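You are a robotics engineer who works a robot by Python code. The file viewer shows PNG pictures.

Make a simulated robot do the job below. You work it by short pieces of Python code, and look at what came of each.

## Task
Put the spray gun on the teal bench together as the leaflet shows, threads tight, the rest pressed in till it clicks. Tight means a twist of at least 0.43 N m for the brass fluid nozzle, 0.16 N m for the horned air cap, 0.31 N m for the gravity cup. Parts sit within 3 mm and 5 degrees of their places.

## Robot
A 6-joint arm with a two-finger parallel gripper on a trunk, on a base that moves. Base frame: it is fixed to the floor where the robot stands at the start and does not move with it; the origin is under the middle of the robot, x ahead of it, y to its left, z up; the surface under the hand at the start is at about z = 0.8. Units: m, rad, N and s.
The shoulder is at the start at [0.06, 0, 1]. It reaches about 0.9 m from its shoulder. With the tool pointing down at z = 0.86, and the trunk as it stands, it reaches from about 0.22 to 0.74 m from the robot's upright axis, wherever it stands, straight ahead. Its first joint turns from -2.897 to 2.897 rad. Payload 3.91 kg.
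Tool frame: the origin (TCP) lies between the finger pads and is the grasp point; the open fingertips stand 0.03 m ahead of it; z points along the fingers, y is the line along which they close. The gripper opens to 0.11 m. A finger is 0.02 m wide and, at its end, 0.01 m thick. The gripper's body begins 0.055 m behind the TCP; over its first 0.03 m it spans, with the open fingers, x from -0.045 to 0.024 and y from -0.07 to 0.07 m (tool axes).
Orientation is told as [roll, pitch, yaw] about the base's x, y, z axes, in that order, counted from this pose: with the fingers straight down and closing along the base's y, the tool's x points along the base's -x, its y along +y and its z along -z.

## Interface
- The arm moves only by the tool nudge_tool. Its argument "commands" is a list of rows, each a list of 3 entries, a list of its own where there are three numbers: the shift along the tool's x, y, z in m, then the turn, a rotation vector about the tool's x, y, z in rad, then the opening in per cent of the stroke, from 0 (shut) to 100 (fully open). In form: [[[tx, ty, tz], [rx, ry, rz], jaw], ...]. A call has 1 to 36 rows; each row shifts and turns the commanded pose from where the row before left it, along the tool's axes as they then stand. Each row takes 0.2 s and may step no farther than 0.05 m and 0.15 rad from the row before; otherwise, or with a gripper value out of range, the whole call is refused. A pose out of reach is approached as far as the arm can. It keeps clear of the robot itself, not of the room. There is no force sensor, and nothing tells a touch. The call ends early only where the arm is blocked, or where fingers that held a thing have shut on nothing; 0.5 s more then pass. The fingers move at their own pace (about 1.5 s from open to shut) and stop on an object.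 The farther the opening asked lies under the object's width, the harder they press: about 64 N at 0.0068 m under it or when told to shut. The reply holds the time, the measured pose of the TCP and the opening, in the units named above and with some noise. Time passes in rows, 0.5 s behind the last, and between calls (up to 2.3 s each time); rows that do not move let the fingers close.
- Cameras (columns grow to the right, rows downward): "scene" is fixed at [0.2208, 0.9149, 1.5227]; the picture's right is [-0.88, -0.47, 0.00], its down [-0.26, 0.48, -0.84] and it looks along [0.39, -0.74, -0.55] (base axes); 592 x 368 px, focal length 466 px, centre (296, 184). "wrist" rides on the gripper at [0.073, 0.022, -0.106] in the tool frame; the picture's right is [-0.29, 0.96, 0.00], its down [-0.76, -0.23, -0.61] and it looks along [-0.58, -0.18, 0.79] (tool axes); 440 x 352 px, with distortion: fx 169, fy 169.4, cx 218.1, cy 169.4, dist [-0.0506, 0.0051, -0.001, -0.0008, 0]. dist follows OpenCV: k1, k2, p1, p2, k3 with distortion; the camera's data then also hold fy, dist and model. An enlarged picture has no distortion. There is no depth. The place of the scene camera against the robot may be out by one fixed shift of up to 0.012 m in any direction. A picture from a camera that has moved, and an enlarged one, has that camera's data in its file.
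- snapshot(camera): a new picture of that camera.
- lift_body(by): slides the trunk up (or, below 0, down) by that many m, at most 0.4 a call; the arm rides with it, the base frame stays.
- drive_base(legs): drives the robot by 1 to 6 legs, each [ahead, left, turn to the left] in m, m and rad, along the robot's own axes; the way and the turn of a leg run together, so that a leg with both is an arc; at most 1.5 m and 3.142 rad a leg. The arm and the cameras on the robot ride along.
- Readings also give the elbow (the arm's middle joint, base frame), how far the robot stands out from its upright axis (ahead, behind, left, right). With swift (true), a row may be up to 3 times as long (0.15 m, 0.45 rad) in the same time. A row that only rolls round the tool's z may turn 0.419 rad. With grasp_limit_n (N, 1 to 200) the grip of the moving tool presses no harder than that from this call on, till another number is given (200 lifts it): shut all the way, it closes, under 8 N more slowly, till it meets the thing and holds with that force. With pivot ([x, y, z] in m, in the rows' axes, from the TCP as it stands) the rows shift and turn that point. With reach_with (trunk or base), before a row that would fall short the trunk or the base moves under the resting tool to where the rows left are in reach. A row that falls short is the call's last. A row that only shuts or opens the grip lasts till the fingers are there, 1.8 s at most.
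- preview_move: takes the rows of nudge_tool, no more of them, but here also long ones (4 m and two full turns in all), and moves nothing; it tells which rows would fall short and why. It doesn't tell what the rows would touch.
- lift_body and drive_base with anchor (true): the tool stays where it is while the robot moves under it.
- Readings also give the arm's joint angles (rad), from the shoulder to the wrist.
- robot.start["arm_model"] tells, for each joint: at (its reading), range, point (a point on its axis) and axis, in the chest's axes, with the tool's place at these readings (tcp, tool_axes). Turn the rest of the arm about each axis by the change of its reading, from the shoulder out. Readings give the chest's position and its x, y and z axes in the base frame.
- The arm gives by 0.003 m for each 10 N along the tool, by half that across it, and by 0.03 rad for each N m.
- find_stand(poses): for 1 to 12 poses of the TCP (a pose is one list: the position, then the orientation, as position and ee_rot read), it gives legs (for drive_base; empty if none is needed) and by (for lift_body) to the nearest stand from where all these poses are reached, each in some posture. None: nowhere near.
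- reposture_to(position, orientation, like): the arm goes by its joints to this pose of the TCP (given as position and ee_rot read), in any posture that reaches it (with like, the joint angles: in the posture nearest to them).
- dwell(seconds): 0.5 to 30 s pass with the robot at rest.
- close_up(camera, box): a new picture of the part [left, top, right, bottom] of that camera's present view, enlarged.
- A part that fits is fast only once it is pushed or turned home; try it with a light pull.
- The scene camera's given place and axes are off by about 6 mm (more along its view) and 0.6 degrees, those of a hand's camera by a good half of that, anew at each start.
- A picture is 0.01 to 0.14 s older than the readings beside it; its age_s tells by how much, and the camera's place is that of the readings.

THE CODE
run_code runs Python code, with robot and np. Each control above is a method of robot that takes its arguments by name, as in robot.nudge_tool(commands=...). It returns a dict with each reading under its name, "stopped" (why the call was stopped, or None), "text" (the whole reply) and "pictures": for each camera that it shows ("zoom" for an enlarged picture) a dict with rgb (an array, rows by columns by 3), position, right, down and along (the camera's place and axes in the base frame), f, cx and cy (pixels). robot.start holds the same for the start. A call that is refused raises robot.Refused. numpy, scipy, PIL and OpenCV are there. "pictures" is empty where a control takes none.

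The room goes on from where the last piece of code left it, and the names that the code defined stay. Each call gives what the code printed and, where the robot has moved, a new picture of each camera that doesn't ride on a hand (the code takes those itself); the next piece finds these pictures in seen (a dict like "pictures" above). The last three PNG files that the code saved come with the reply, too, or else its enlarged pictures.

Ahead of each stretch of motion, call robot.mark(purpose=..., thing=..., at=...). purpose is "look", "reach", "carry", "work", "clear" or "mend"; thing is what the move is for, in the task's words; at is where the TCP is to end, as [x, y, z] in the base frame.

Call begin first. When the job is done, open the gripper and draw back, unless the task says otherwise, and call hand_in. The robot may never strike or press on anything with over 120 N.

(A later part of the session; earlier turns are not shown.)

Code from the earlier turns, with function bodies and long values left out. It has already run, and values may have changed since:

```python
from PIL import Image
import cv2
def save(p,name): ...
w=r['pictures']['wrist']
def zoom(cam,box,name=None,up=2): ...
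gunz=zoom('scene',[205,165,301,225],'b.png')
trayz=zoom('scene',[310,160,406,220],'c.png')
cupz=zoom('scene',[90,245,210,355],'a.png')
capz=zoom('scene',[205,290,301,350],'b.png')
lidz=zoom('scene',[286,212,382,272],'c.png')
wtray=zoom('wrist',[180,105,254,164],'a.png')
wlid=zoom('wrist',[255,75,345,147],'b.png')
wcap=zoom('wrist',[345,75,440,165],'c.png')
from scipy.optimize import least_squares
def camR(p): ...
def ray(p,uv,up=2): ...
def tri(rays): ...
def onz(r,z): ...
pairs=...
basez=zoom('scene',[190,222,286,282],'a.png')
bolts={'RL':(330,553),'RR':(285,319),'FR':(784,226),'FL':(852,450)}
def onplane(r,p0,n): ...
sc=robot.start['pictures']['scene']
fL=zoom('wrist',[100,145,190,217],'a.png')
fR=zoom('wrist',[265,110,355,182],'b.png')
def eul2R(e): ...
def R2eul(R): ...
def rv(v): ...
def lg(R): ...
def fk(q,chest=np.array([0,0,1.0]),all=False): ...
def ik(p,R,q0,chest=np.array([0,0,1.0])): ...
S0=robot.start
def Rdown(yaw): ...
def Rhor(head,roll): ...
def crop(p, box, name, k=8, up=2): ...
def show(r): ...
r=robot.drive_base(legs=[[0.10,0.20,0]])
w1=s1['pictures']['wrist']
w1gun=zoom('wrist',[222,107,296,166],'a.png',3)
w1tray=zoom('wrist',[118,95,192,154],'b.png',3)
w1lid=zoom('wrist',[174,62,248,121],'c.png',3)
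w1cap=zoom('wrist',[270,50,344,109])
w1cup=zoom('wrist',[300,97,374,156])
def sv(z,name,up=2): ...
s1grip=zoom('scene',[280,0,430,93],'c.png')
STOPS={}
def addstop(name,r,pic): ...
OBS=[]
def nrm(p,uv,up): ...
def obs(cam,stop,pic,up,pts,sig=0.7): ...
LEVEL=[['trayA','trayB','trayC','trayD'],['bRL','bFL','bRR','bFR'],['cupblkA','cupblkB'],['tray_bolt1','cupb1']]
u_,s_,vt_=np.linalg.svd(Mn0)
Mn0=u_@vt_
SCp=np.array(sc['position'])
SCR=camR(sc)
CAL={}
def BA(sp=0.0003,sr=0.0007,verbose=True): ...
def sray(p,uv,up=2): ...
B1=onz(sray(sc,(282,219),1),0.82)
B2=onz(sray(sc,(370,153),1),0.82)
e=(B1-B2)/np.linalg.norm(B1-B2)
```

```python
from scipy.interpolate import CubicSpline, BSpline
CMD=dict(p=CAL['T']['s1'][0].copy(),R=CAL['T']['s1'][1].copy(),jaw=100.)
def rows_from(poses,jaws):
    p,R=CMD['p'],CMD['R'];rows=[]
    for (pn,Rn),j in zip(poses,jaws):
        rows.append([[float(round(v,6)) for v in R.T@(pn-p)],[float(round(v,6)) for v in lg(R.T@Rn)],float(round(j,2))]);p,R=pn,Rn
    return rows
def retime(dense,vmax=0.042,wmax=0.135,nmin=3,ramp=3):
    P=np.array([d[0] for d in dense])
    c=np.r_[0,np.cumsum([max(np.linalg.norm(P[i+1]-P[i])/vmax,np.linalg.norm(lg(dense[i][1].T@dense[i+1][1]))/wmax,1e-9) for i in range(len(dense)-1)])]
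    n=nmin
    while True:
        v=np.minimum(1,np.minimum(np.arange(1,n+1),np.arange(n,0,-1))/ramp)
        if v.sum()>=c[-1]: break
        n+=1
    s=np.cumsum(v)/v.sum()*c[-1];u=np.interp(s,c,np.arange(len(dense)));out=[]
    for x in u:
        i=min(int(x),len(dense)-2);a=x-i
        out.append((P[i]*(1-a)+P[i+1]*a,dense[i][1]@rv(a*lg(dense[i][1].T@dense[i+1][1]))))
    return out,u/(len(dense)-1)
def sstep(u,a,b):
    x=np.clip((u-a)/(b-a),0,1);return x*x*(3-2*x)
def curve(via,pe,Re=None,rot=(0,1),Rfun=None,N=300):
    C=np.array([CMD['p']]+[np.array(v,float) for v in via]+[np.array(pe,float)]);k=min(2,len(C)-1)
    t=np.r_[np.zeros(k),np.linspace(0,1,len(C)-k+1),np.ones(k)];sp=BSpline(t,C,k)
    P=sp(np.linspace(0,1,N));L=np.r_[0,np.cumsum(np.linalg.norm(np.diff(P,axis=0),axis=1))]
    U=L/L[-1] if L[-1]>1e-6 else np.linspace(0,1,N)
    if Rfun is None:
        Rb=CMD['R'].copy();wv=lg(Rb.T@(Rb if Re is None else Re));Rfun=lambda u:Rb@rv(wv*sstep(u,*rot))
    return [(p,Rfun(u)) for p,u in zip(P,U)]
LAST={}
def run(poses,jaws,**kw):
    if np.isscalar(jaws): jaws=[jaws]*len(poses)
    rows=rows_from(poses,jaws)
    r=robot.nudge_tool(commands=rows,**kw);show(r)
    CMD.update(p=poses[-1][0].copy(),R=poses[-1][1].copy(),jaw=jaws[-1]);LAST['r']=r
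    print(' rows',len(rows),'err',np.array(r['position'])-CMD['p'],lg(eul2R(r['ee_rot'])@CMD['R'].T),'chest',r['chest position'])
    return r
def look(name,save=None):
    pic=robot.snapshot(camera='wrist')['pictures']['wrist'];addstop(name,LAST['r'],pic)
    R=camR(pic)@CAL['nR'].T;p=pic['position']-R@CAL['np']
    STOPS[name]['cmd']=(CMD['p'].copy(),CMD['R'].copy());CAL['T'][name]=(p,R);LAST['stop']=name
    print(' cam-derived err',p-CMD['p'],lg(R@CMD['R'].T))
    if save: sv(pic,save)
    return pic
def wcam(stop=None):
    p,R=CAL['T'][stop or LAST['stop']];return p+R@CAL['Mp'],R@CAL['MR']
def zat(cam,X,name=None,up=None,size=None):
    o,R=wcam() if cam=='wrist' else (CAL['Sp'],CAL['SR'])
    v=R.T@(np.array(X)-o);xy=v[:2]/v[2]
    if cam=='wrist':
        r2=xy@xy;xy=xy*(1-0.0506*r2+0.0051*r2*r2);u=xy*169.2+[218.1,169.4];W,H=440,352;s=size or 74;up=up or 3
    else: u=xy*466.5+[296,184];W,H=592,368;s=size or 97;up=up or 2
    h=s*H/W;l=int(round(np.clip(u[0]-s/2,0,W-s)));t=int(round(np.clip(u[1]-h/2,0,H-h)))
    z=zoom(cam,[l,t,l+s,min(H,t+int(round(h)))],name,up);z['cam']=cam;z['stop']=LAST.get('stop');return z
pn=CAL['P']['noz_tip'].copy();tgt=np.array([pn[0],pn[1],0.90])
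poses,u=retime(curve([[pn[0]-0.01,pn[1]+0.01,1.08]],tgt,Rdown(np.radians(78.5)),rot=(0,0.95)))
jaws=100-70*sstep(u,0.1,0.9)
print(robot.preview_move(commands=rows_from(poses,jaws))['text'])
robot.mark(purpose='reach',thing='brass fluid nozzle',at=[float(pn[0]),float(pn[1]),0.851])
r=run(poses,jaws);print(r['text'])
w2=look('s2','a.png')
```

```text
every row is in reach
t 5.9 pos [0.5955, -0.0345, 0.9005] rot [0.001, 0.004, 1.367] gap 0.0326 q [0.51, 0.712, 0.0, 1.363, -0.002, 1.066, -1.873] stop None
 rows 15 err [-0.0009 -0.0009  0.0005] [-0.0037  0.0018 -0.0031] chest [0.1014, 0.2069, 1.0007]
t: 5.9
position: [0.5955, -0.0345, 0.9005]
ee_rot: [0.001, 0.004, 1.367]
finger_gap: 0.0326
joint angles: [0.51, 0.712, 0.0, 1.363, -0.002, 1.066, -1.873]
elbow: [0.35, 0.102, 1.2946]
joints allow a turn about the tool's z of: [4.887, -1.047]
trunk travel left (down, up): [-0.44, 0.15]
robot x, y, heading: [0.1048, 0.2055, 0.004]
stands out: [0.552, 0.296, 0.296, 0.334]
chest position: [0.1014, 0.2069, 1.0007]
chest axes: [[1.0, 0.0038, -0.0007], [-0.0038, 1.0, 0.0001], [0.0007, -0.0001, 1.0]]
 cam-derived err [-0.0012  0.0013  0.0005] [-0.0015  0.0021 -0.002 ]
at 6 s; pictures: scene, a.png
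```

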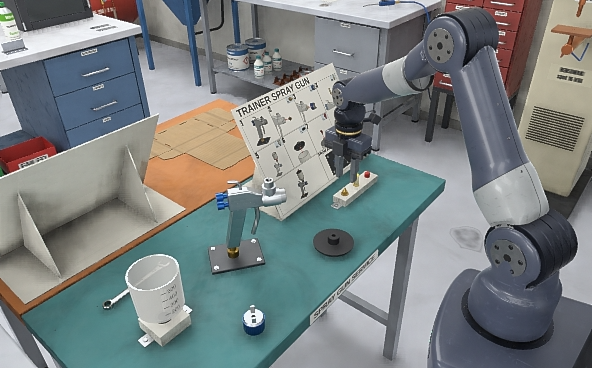

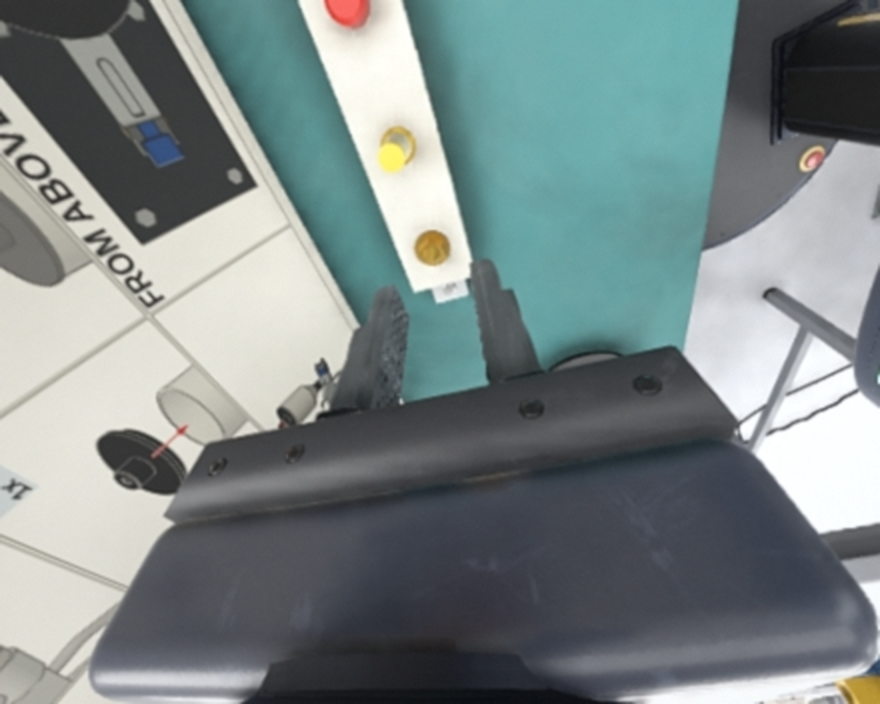

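```python
w2a=zoom('wrist',[183,105,257,164],'a.png',3)
w2b=zoom('wrist',[135,0,255,96],'b.png',3)
s2a=zat('scene',[0.596,-0.034,0.85],'c.png')
```

```text
at 6 s; pictures: a.png, b.png, c.png
```

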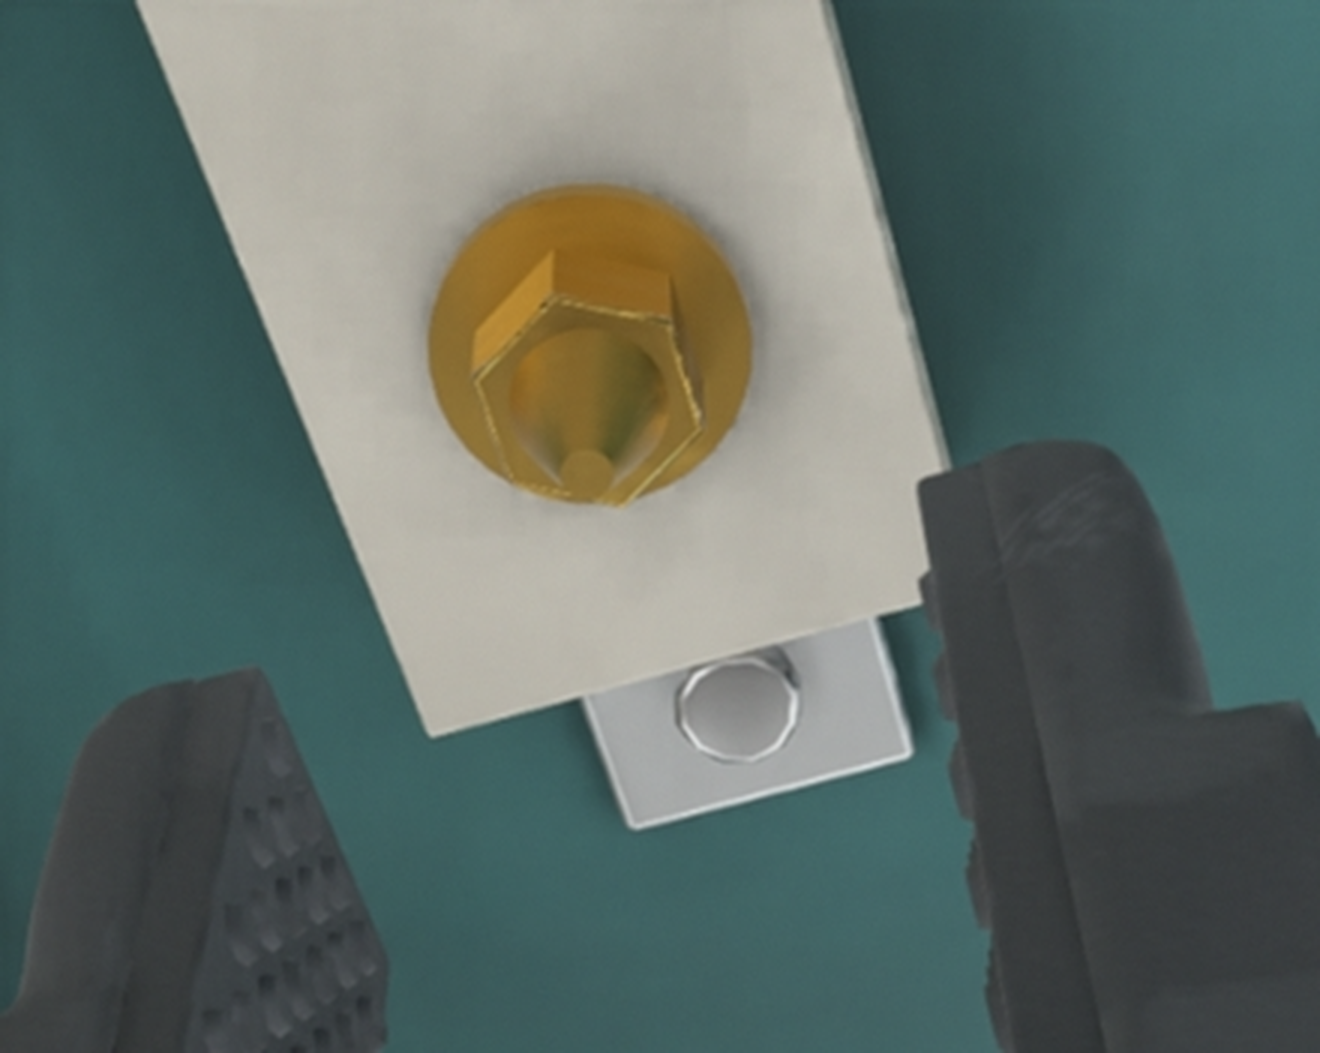

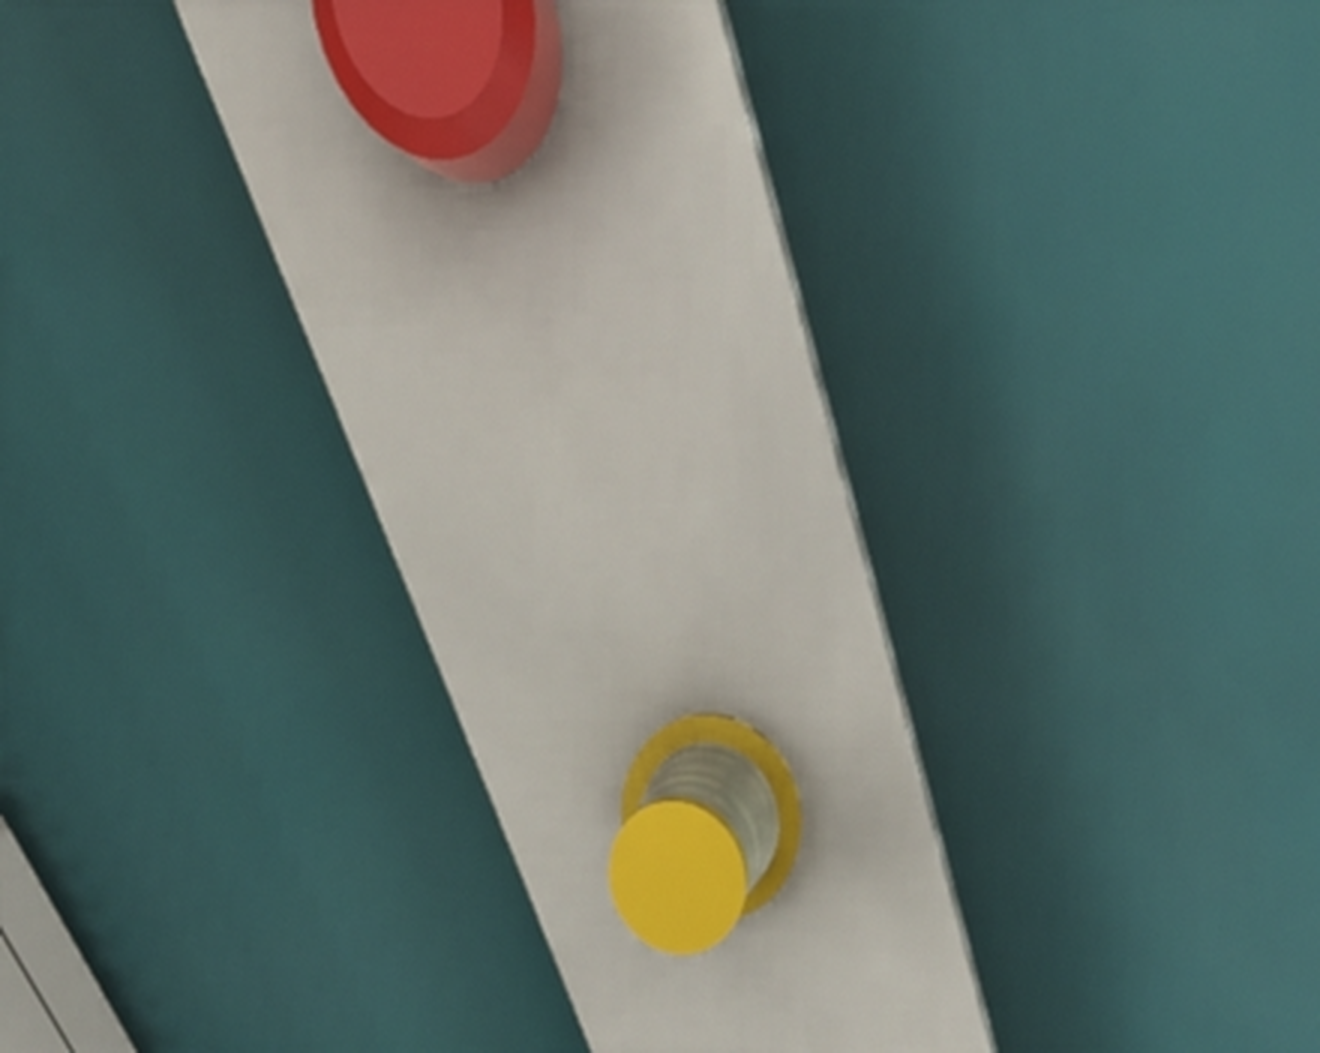

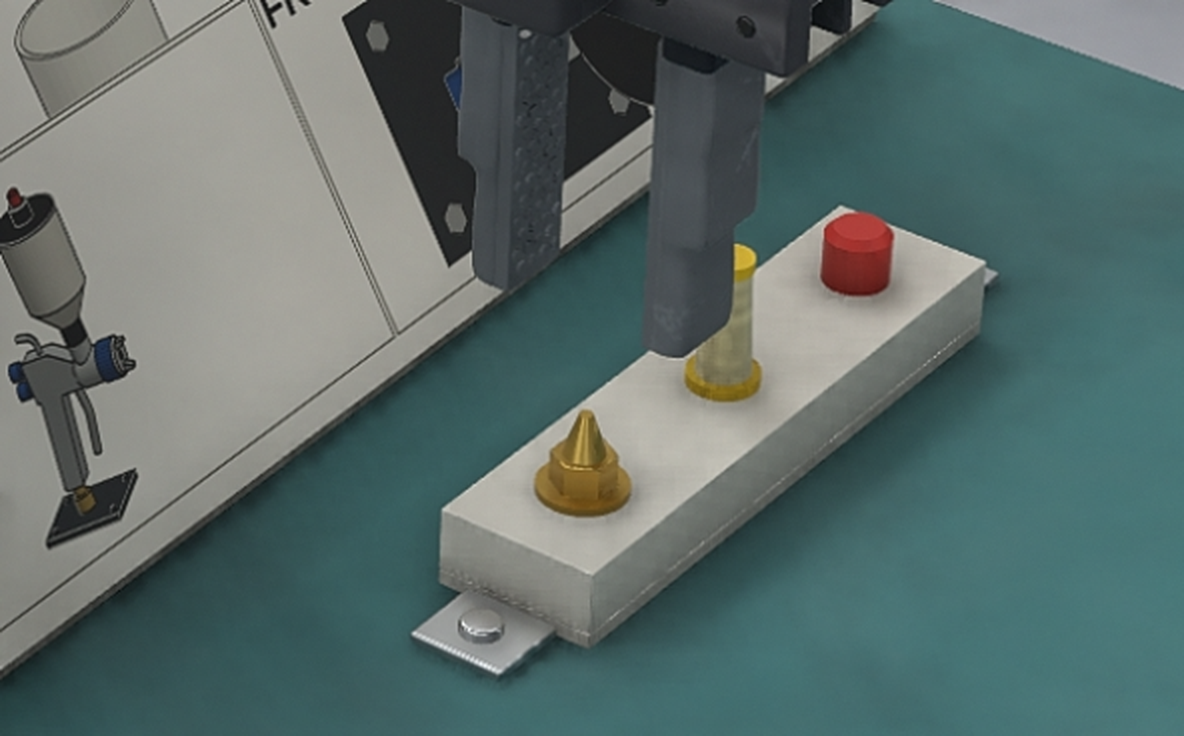

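```python
obs('w','s2',w2a,3,{'noz_tip':(588,475),'trayA':(430,738),'tray_bolt1':(738,711)})
obs('w','s2',w2a,3,{('F',1,-1):(262,667),('F',-1,-1):(390,962),('F',1,1):(917,482)},1.5)
obs('w','s2',w2b,3,{'fil_top':(678,879)})
obs('s','s2',s2a,2,{('F',-1,-1):(509,292),('F',1,-1):(560,255),('F',-1,1):(642,348)},1.5)
BA(0.0007,0.0012)
def wray(p,uv,up=3,stop=None):
    o,R=wcam(stop or p.get('stop'));d=R@np.r_[nrm(p,uv,up),1];return o,d/np.linalg.norm(d)
zt=CAL['P']['trayA'][2]
H=[onz(wray(w2a,uv),zt+0.002) for uv in ((475,331),(553,251),(672,275))];print(H)
for i in range(2): d=H[i+1]-H[i];print(np.linalg.norm(d),np.degrees(np.arctan2(d[1],d[0]))%60)
H=np.array([onz(wray(w2a,uv),zt+0.009) for uv in ((473,378),(552,294),(672,319),(704,426),(621,508),(512,484))]);c=H.mean(0);print(c)
print([round(float(np.degrees(np.arctan2(*(h-c)[1::-1]))%60),1) for h in H],np.linalg.norm(H-c,axis=1))
print([onz(wray(w2a,uv),zt+0.002) for uv in ((429,345),(752,345),(590,192),(590,503))])
for s in STOPS:
    S=STOPS[s];ca=np.array(S['r']['chest axes']).T;p,R=fk(S['q'],np.zeros(3));p=ca@p+S['r']['chest position'];R=ca@R
    print(s,'fk-BA',p-CAL['T'][s][0],lg(R@CAL['T'][s][1].T))
print('true-cmd',CAL['T']['s2'][0]-CMD['p'],lg(CAL['T']['s2'][1]@CMD['R'].T))
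```

```text
cost 51.833554536012755 n 106
scene [-0.0018  0.0097  0.0036  0.0108 -0.0103  0.0056] [0.002  0.0022 0.0018 0.0014 0.0018 0.0021]
nom [-0.0001  0.0002  0.0001  0.      0.      0.0005]
mount [ 0.0023  0.0004  0.0005  0.0047 -0.0057  0.0028] [0.0005 0.0004 0.0008 0.0013 0.0015 0.002 ]
fg [-0.0002  0.0007 -0.    ]
bFL [0.6725 0.2761 0.8101] [0.0008 0.0007 0.0009]
bFR [0.7178 0.2283 0.8101] [0.0009 0.0008 0.0009]
bRL [0.7418 0.3424 0.8101] [0.001  0.0008 0.0009]
bRR [0.7873 0.2945 0.8101] [0.0011 0.0009 0.0009]
cap_hole [0.5847 0.4351 0.8286] [0.001  0.0009 0.0009]
cupb1 [0.7299 0.4659 0.8048] [0.0012 0.001  0.0008]
cupblkA [0.6987 0.4851 0.8242] [0.0012 0.001  0.001 ]
cupblkB [0.7122 0.5532 0.8243] [0.0013 0.0012 0.001 ]
fil_top [ 0.5869 -0.0891  0.8525] [0.0005 0.0005 0.0008]
inlet [0.6674 0.2268 0.994 ] [0.0007 0.0006 0.0008]
lid_hole [0.5481 0.1464 0.8292] [0.0006 0.0005 0.0009]
noz_tip [ 0.5979 -0.0353  0.8396] [0.0004 0.0004 0.0008]
plug_top [ 0.5752 -0.1424  0.8336] [0.0006 0.0007 0.001 ]
trayA [ 0.6223 -0.0149  0.8196] [0.0005 0.0005 0.0008]
trayB [ 0.583  -0.0066  0.8196] [0.0005 0.0005 0.0008]
trayC [ 0.5515 -0.1631  0.8196] [0.0006 0.0006 0.0008]
trayD [ 0.5907 -0.1716  0.8196] [0.0006 0.0006 0.0008]
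tray_bolt1 [0.6054 0.0011 0.8049] [0.0005 0.0005 0.0008]
s0 read [-0.0006 -0.0003 -0.    ] [-0.0014  0.0008 -0.0006] cam [ 0.0004 -0.0001  0.0004] [ 0.0005  0.0003 -0.0001]
s1 read [ 0.0005  0.0001 -0.0002] [-0.0006 -0.0003 -0.0005] cam [-0.0001 -0.0007  0.0002] [-0.0006 -0.0011  0.0001]
s2 read [-0.0001  0.001  -0.0001] [0.0009 0.0002 0.0006] cam [ 0.0001 -0.0009  0.0001] [-0.0005 -0.0001 -0.0001]
[array([ 0.6036, -0.0403,  0.8216]), array([ 0.5966, -0.0425,  0.8216]), array([ 0.5907, -0.0375,  0.8216])]
0.007357635648821112 17.441627604364385
0.007716901421131901 19.713100026974274
[ 0.598  -0.0351  0.8286]
[18.6, 18.8, 18.2, 19.4, 17.0, 19.4] [0.0074 0.0074 0.0076 0.0074 0.0075 0.0074]
[array([ 0.6067, -0.0409,  0.8216]), array([ 0.5884, -0.0309,  0.8216]), array([ 0.5927, -0.0447,  0.8216]), array([ 0.603 , -0.0262,  0.8216])]
s0 fk-BA [-0.0005  0.      0.001 ] [0.0012 0.0016 0.0005]
s1 fk-BA [-0.0005 -0.0007  0.0005] [0.0023 0.0008 0.0032]
s2 fk-BA [-0.0016  0.      0.0017] [ 0.0015 -0.0012  0.0001]
true-cmd [-0.001   0.0001  0.0004] [-0.0028  0.002  -0.0025]
at 6 s; pictures: none, as the robot has not moved
```

```python
def rebase(stop=None):
    p,R=CAL['T'][stop or LAST['stop']];CMD.update(p=p.copy(),R=R.copy())
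rebase()
tgt=np.array([0.5979,-0.0353,0.8523]);Rg=Rdown(np.radians(78.6))
poses,u=retime(curve([tgt+[0,0,0.025]],tgt,Rg),vmax=0.018,ramp=2)
jaws=list(30-10*u)+[20,0]
poses+= [poses[-1]]*2
robot.mark(purpose='reach',thing='brass fluid nozzle',at=tgt.tolist())
r=run(poses,jaws)
look('s3')
w3a=zat('wrist',tgt-[0,0,0.025],'a.png');s3a=zat('scene',tgt-[0,0,0.02],'b.png')
s3b=zoom('scene',[280,70,450,200],'c.png')
```

```text
t 7.6 pos [0.5974, -0.035, 0.8519] rot [0.002, -0.002, 1.377] gap 0.0114 q [0.511, 0.801, 0.0, 1.379, 0.003, 0.963, -1.887] stop None
 rows 6 err [-0.0005  0.0003 -0.0004] [0.0024 0.0016 0.0052] chest [0.1014, 0.2069, 1.0007]
 cam-derived err [-0.0001  0.0008 -0.0006] [0.001  0.002  0.0038]
at 8 s; pictures: scene, a.png, b.png, c.png
```

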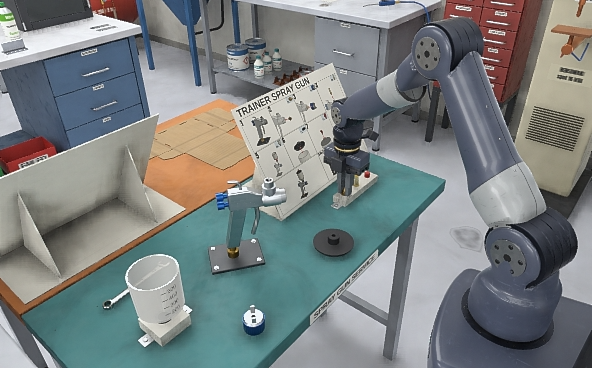

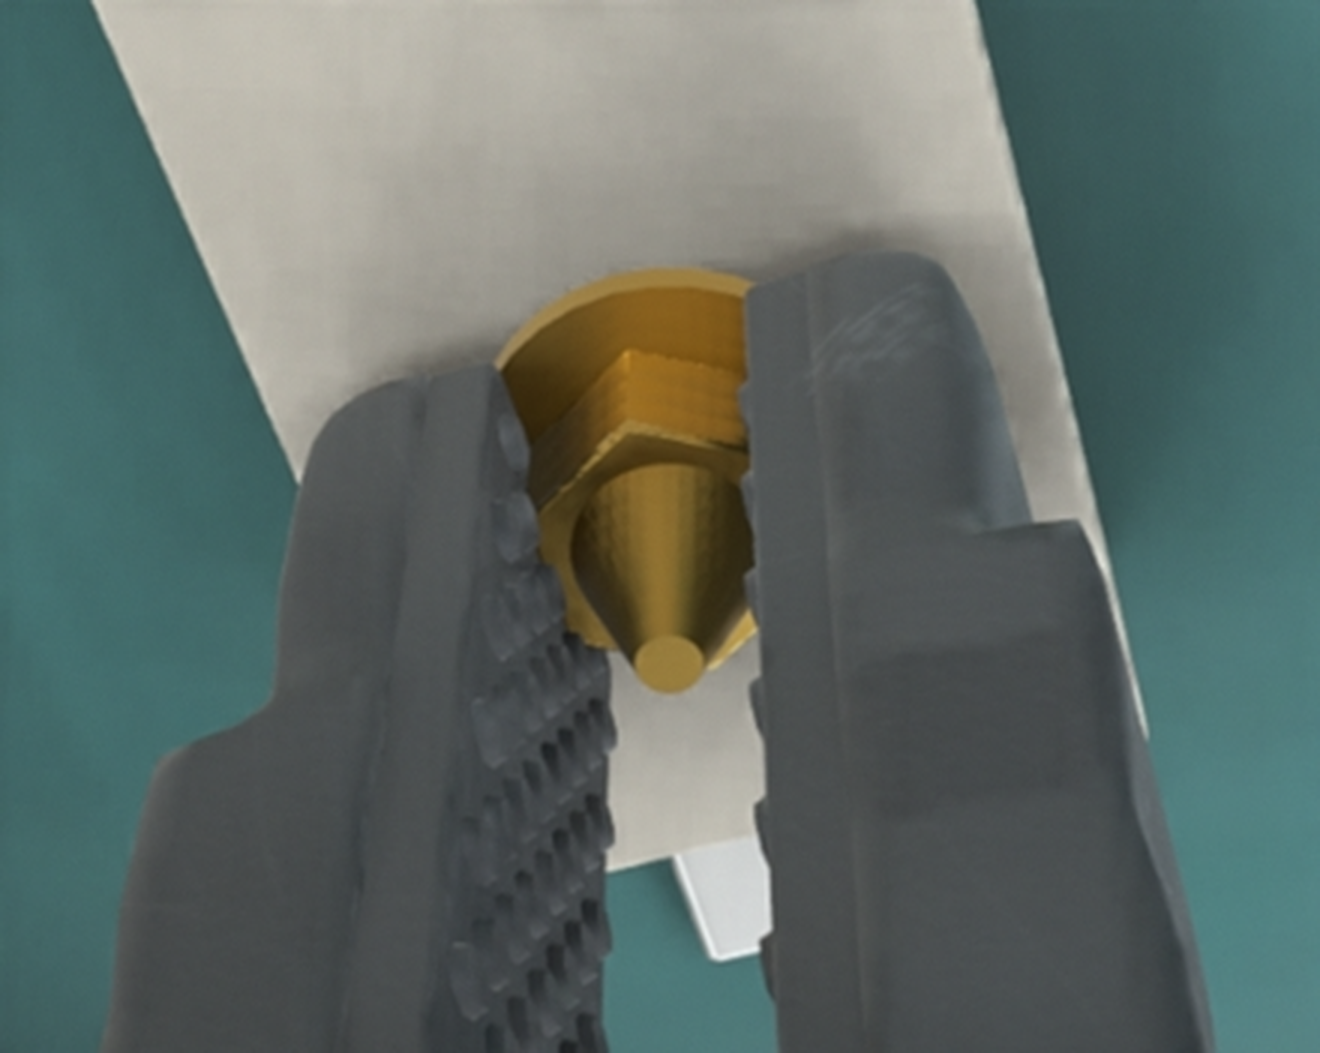

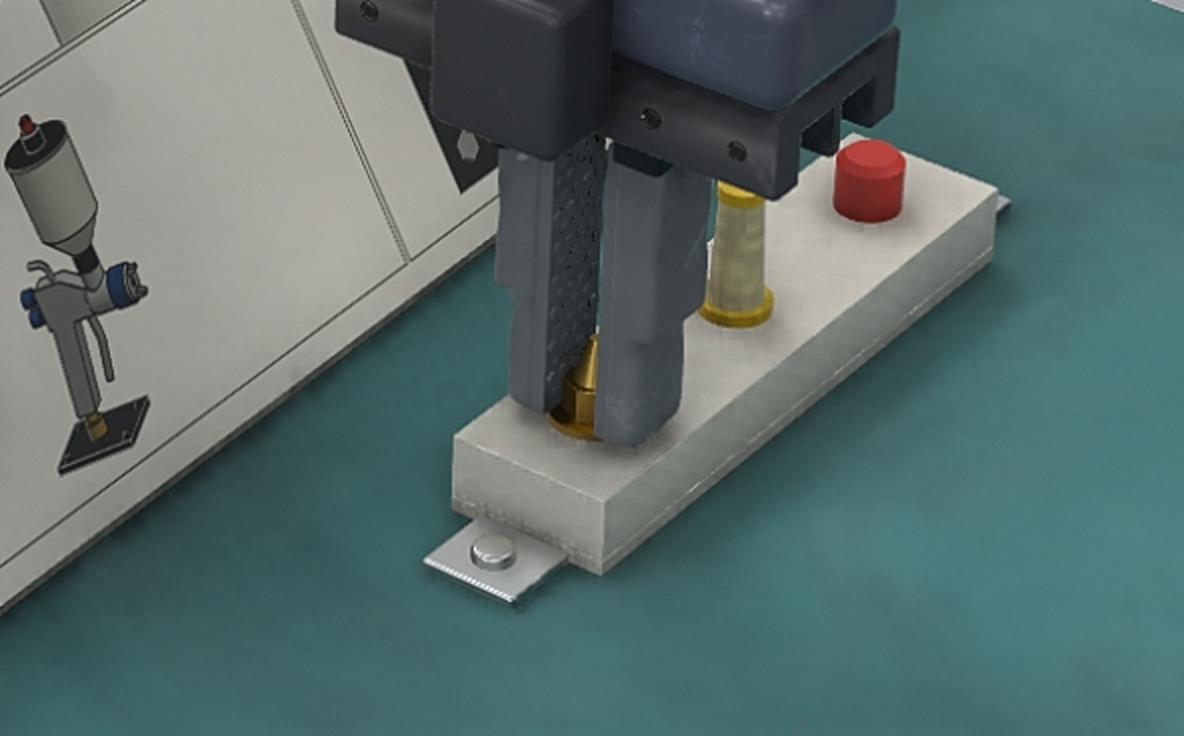

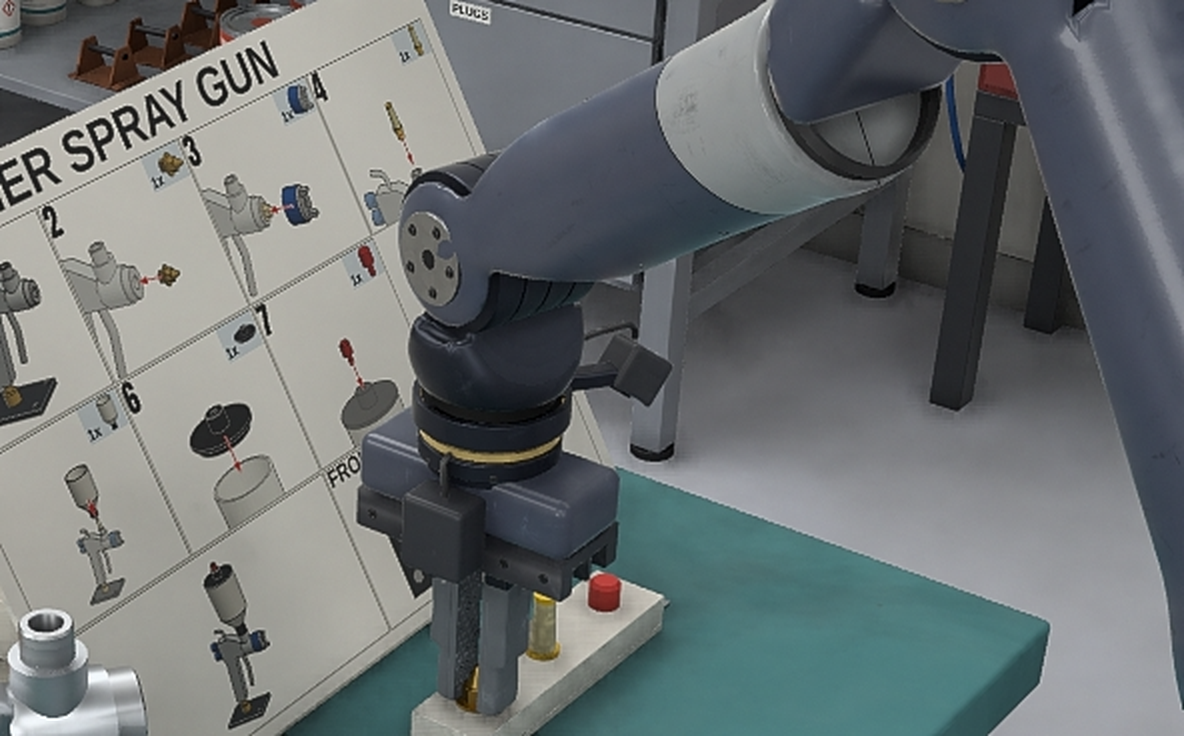

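```python
obs('w','s3',w3a,3,{('F',1,-1):(494,362),('F',1,1):(746,290)},1.5)
obs('w','s3',w3a,3,{'noz_tip':(669,664)},2.5)
obs('w','s3',w3a,3,{'tabA':(714,962)});obs('w','s2',w2a,3,{'tabA':(631,830),'tabB':(914,755)});obs('s',None,s2a,2,{'tabA':(411,633),'tabB':(500,671)},1.2)
obs('w','s1',w1tray,3,{'tabA':(1123,528),'tabB':(1099,420)},1.0);obs('w','s0',wtray,2,{'tabA':(751,338),'tabB':(750,268)},1.0)
obs('s','s3',s3a,2,{('F',-1,-1):(546,414),('F',-1,1):(594,435)},1.5)
BA(0.0007,0.0012)
from scipy.ndimage import map_coordinates, gaussian_filter
for z_,c_,s_ in ((gunz,'scene',None),(w1gun,'wrist','s1'),(capz,'scene',None),(w1cap,'wrist','s1'),(cupz,'scene',None),(w1cup,'wrist','s1'),(wcap,'wrist','s0'),(lidz,'scene',None),(w1lid,'wrist','s1'),(trayz,'scene',None),(w2a,'wrist','s2'),(w2b,'wrist','s2'),(basez,'scene',None)):
    z_['cam']=c_;z_['stop']=s_
def cpose(z): return wcam(z['stop']) if z['cam']=='wrist' else (CAL['Sp'],CAL['SR'])
def proj(z,X):
    o,R=cpose(z);v=(np.atleast_2d(X)-o)@R;return v[:,:2]/v[:,2:]*z['f']+[z['cx'],z['cy']]
def pray(z,uv,up):
    o,R=cpose(z);d=R@np.r_[nrm(z,uv,up),1];return o,d/np.linalg.norm(d)
def circ(c,a,r,n=120):
    a=np.array(a,float)/np.linalg.norm(a);e1=np.cross(a,[0,0,1.]) if abs(a[2])<.9 else np.cross(a,[0,1.,0]);e1/=np.linalg.norm(e1);e2=np.cross(a,e1)
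    t=np.linspace(0,2*np.pi,n,endpoint=False)[:,None];return np.array(c)+r*(np.cos(t)*e1+np.sin(t)*e2)
def overlay(z,curves,name,k=5,pad=25,box=None):
    UV=[proj(z,c) for c in curves];A=np.vstack(UV);H,W=z['rgb'].shape[:2]
    b=box or [int(max(0,A[:,0].min()-pad)),int(max(0,A[:,1].min()-pad)),int(min(W,A[:,0].max()+pad)),int(min(H,A[:,1].max()+pad))]
    k=int(max(2,min(10,1100//max(b[2]-b[0],b[3]-b[1]))))
    im=np.array(Image.fromarray(z['rgb']).crop(b).resize(((b[2]-b[0])*k,(b[3]-b[1])*k),Image.BICUBIC))
    cols=[(255,0,0),(0,255,0),(255,0,255),(255,255,0),(0,255,255),(255,128,0)]
    for i,uv in enumerate(UV):
        for x in (uv-b[:2])*k-0.5: cv2.circle(im,(int(round(x[0]*8)),int(round(x[1]*8))),9,cols[i%6],-1,cv2.LINE_AA,3)
    Image.fromarray(im).save(name);print(name,'box',b,'k',k)
P=CAL['P'];GC=(P['bFL']+P['bFR']+P['bRL']+P['bRR'])/4
gz=-(P['bFL']+P['bFR']-P['bRL']-P['bRR']);gz[2]=0;gz/=np.linalg.norm(gz);gn=np.cross([0,0,1],gz)
d2=P['bFL']+P['bRL']-P['bFR']-P['bRR'];d3=GC-P['inlet']
print('heading',np.degrees(np.arctan2(gz[1],gz[0])),np.degrees(np.arctan2(d2[1],d2[0]))-90,np.degrees(np.arctan2(d3[1],d3[0])),'inlet off',(P['inlet']-GC)@gn)
F=onplane(pray(w1gun,(297,489),3),P['inlet'],gn);print(F,(F-P['inlet'])@gz)
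UP=np.array([0,0,1.])
cs=[circ(F,gz,0.006,40),circ(F+gz*0.0008,gz,0.015,80),circ(F+gz*0.011,gz,0.015,80),circ(F+gz*0.011,gz,0.0175,80),circ(P['inlet'],UP,0.0065,40),circ(P['inlet']-UP*0.0008,UP,0.01,60)]
overlay(w1gun,cs,'a.png');overlay(gunz,cs,'b.png')
```

```text
cost 64.46662297135511 n 134
scene [-0.0021  0.0107  0.0045  0.0112 -0.0096  0.0056] [0.0019 0.002  0.0017 0.0013 0.0016 0.002 ]
nom [-0.0001  0.0002  0.0001  0.      0.0003  0.0008]
mount [ 0.0023  0.0004  0.0002  0.0041 -0.005   0.0027] [0.0004 0.0003 0.0007 0.0012 0.0013 0.0019]
fg [-0.0002  0.0008  0.    ]
bFL [0.6724 0.2766 0.8096] [0.0008 0.0006 0.0008]
bFR [0.7176 0.2287 0.8096] [0.0008 0.0007 0.0008]
bRL [0.7417 0.343  0.8096] [0.001  0.0007 0.0008]
bRR [0.7872 0.2951 0.8096] [0.001  0.0008 0.0008]
cap_hole [0.5845 0.4358 0.8283] [0.001  0.0008 0.0009]
cupb1 [0.7298 0.4667 0.8044] [0.0012 0.0009 0.0007]
cupblkA [0.6985 0.4859 0.8238] [0.0012 0.0009 0.0009]
cupblkB [0.7121 0.554  0.8239] [0.0013 0.001  0.0009]
fil_top [ 0.5866 -0.089   0.852 ] [0.0004 0.0004 0.0007]
inlet [0.6674 0.2271 0.9937] [0.0007 0.0005 0.0008]
lid_hole [0.5478 0.1467 0.8288] [0.0005 0.0005 0.0008]
noz_tip [ 0.5976 -0.0351  0.8391] [0.0003 0.0003 0.0007]
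plug_top [ 0.5749 -0.1423  0.8331] [0.0006 0.0006 0.0009]
tabA [0.6181 0.0085 0.8017] [0.0004 0.0004 0.0008]
tabB [0.5954 0.013  0.8017] [0.0004 0.0004 0.0008]
trayA [ 0.622  -0.0146  0.8191] [0.0004 0.0004 0.0007]
trayB [ 0.5827 -0.0064  0.8192] [0.0004 0.0004 0.0007]
trayC [ 0.5512 -0.163   0.8191] [0.0005 0.0005 0.0007]
trayD [ 0.5903 -0.1714  0.8191] [0.0005 0.0005 0.0007]
tray_bolt1 [0.605  0.0014 0.8044] [0.0004 0.0004 0.0007]
s0 read [-0.0007 -0.0003 -0.0001] [-0.0015  0.0008 -0.0004] cam [ 0.0004 -0.0001  0.0003] [ 0.0004  0.0005 -0.0001]
s1 read [ 0.0005  0.0002 -0.0002] [-0.0005 -0.0005 -0.0002] cam [-0.     -0.0007  0.0002] [-0.0005 -0.0011  0.0001]
s2 read [-0.0004  0.0012 -0.0002] [0.0014 0.0005 0.001 ] cam [-0.0001 -0.0007 -0.0001] [-0.0002  0.0002  0.    ]
s3 read [ 0.0004 -0.      0.0001] [-0.0011  0.0001 -0.0011] cam [ 0.     -0.0006  0.0003] [ 0.     -0.0003 -0.    ]
heading 43.69054201792482 43.50142991165342 43.348332656196725 inlet off 0.0005116619915510983
[0.6431 0.2038 0.9478] -0.03369529373428626
a.png box [57, 109, 217, 285] k 6
b.png box [337, 53, 523, 264] k 5
at 8 s; pictures: a.png, b.png
```

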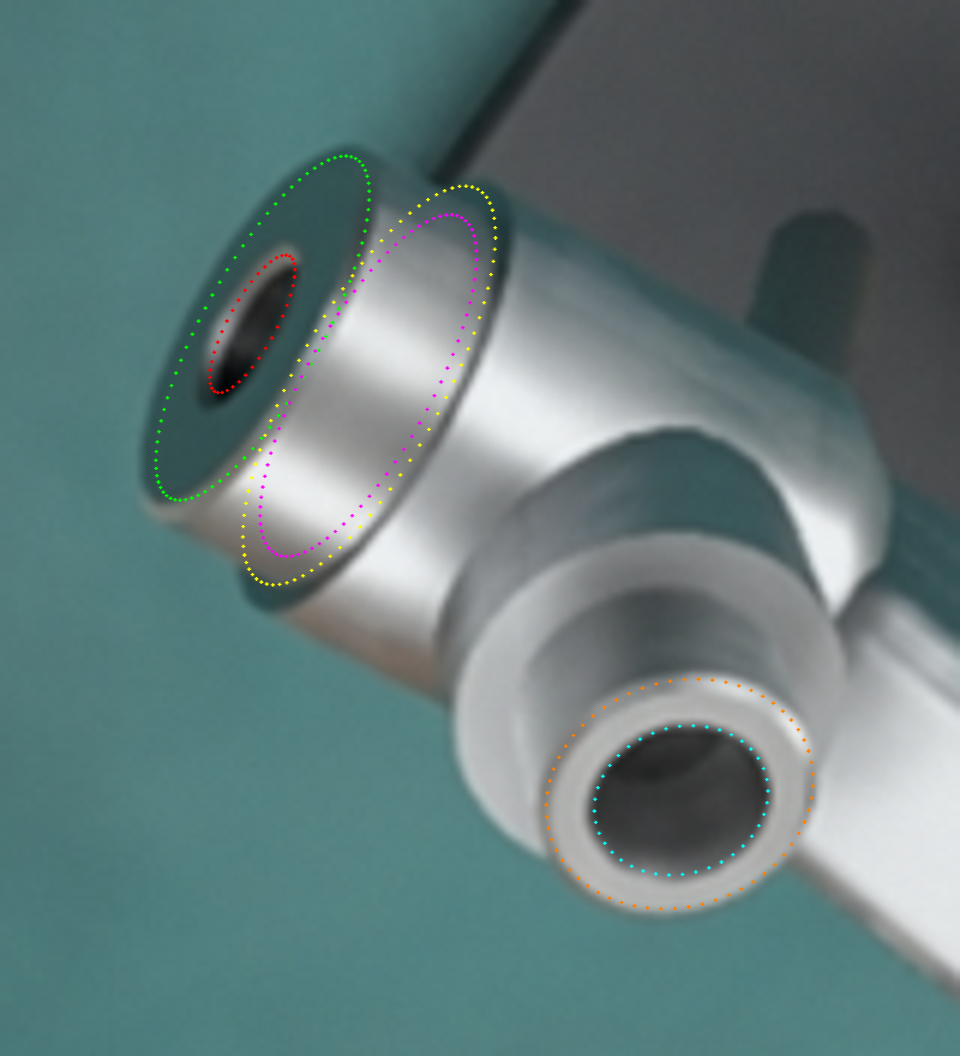

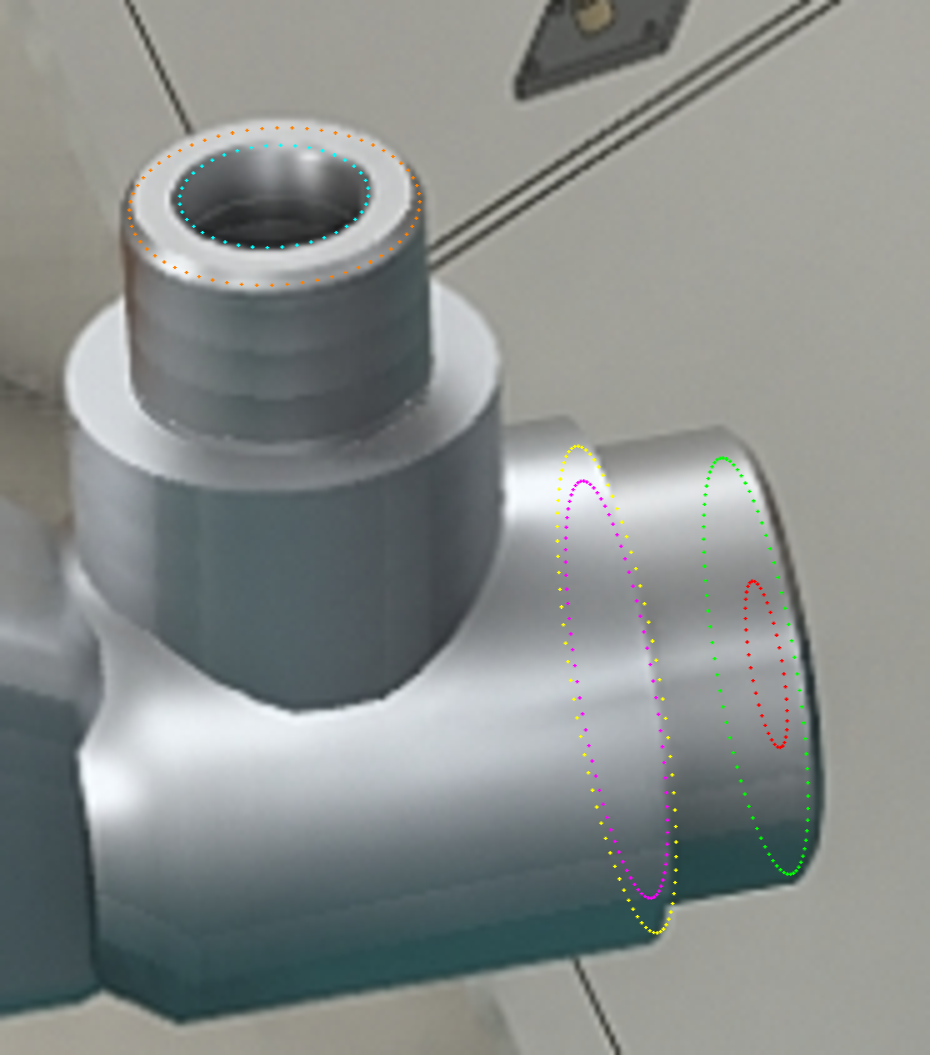

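```python
hd=np.radians(43.55);gz=np.array([np.cos(hd),np.sin(hd),0]);gn=np.cross(UP,gz)
F=P['inlet']-gz*0.0345;F[2]=0.9488
HULL=np.array([[x,y,z] for x in (-0.045,0.024) for y in (-.07,.07) for z in (-.055,-.095)]+[[0.1,0.03,-0.115],[0.075,0.022,-0.095],[0.095,0.045,-0.12],[0,0,0.045]]+[[0.05*np.cos(a),0.05*np.sin(a),z] for a in np.arange(6)*1.047 for z in (-0.15,-0.24)])
def check(poses):
    q=np.array(LAST['r']['joint angles']);ch=np.array(LAST['r']['chest position'])
    for p,R in poses:
        q,e=ik(p,R,q,ch);Hh=p+HULL@R.T;i=Hh[:,2].argmin()
        print(np.round(p,3),np.round(q,2),round(e,3),'low',np.round(Hh[i],3))
Rins=Rhor(hd,0.3);pre=F-gz*0.06;pc=CMD['p']
dense=curve([pc+[0,0,0.07],pc+[-0.02,0.05,0.12],pre-gz*0.04],pre,Rins,rot=(0.11,1.0))
poses,u=retime(dense,vmax=0.035,wmax=0.135)
check(poses);print(robot.preview_move(commands=rows_from(poses,[0]*len(poses)))['text'])
```

```text
[ 0.598 -0.035  0.864] [ 0.51  0.78  0.    1.37 -0.    0.98 -1.88] 0.0 low [ 0.598 -0.035  0.819]
[ 0.597 -0.034  0.887] [ 0.5   0.74  0.    1.36  0.    1.03 -1.88] 0.0 low [ 0.597 -0.033  0.842]
[ 0.595 -0.027  0.919] [ 0.53  0.69  0.    1.35  0.09  1.12 -1.9 ] 0.0 low [ 0.596 -0.023  0.874]
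[ 0.591 -0.018  0.938] [ 0.57  0.66  0.    1.35  0.22  1.18 -1.94] 0.0 low [ 0.595 -0.009  0.894]
[ 0.587 -0.007  0.95 ] [ 0.6   0.63  0.    1.37  0.34  1.22 -1.96] 0.0 low [0.593 0.006 0.907]
[0.583 0.005 0.958] [ 0.63  0.62  0.    1.4   0.47  1.24 -1.99] 0.0 low [0.592 0.022 0.917]
[0.58  0.017 0.962] [ 0.66  0.61  0.    1.45  0.59  1.26 -2.01] 0.0 low [0.592 0.039 0.924]
[0.578 0.03  0.964] [ 0.69  0.6   0.    1.5   0.71  1.27 -2.04] 0.0 low [0.592 0.055 0.929]
[0.577 0.043 0.964] [ 0.71  0.61  0.    1.55  0.84  1.28 -2.08] 0.0 low [0.594 0.07  0.933]
[0.575 0.055 0.963] [ 0.73  0.62  0.    1.61  0.96  1.3  -2.12] 0.0 low [0.595 0.086 0.936]
[0.574 0.068 0.962] [ 0.74  0.63  0.    1.67  1.09  1.31 -2.17] 0.0 low [ 0.457 -0.03   0.936]
[0.574 0.082 0.959] [ 0.74  0.66  0.    1.73  1.22  1.34 -2.23] 0.0 low [ 0.452 -0.006  0.918]
[0.574 0.096 0.956] [ 0.74  0.69  0.    1.8   1.35  1.37 -2.3 ] 0.0 low [0.45  0.02  0.901]
[0.575 0.113 0.954] [ 0.72  0.73  0.    1.86  1.49  1.41 -2.36] 0.0 low [0.451 0.051 0.885]
[0.581 0.134 0.951] [ 0.67  0.78  0.    1.92  1.64  1.46 -2.43] 0.0 low [0.457 0.087 0.87 ]
[0.591 0.153 0.949] [ 0.6   0.81  0.    1.94  1.75  1.49 -2.46] 0.0 low [0.468 0.115 0.863]
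[0.599 0.162 0.949] [ 0.57  0.82  0.    1.94  1.79  1.48 -2.47] 0.0 low [0.475 0.125 0.862]
every row is in reach
at 8 s; pictures: scene
```

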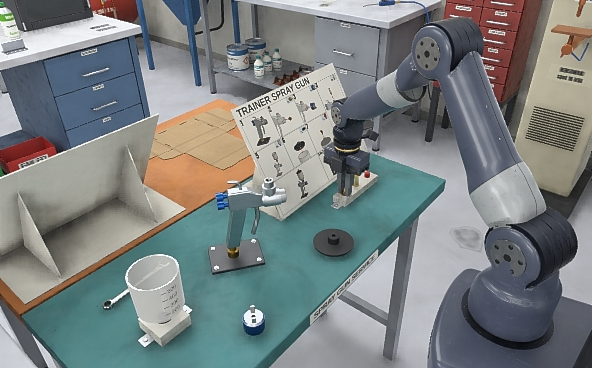

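```python
Rins=Rhor(hd,0.1)
dense=curve([pc+[0,0,0.08],pc+[-0.02,0.05,0.12],pre-gz*0.04],pre,Rins,rot=(0.12,1.0))
poses,u=retime(dense,vmax=0.035,wmax=0.135)
robot.mark(purpose='carry',thing='brass fluid nozzle',at=(F-gz*0.036).tolist())
r=run(poses,0);print(r['text'])
w4=look('s4')
w4a=zat('wrist',F-gz*0.015,'a.png');s4a=zat('scene',F-gz*0.01,'b.png');sv(w4,'c.png')
```

```text
t 11.5 pos [0.5993, 0.1593, 0.9499] rot [1.573, -1.469, -0.812] gap 0.0114 q [0.578, 0.81, 0.0, 1.939, 1.787, 1.482, -2.656] stop None
 rows 17 err [ 0.0004 -0.0026  0.0011] [0.0015 0.0011 0.0009] chest [0.1013, 0.207, 1.0007]
t: 11.5
position: [0.5993, 0.1593, 0.9499]
ee_rot: [1.573, -1.469, -0.812]
finger_gap: 0.0114
joint angles: [0.578, 0.81, 0.0, 1.939, 1.787, 1.482, -2.656]
elbow: [0.3671, 0.0747, 1.2732]
joints allow a turn about the tool's z of: [5.585, -0.349]
trunk travel left (down, up): [-0.44, 0.15]
robot x, y, heading: [0.1048, 0.2055, 0.004]
stands out: [0.531, 0.296, 0.296, 0.296]
chest position: [0.1013, 0.207, 1.0007]
chest axes: [[1.0, 0.0037, -0.0006], [-0.0037, 1.0, 0.0001], [0.0006, -0.0001, 1.0]]
 cam-derived err [ 0.0019 -0.0004  0.0022] [0.0007 0.0017 0.0028]
at 11 s; pictures: scene, a.png, b.png, c.png
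```

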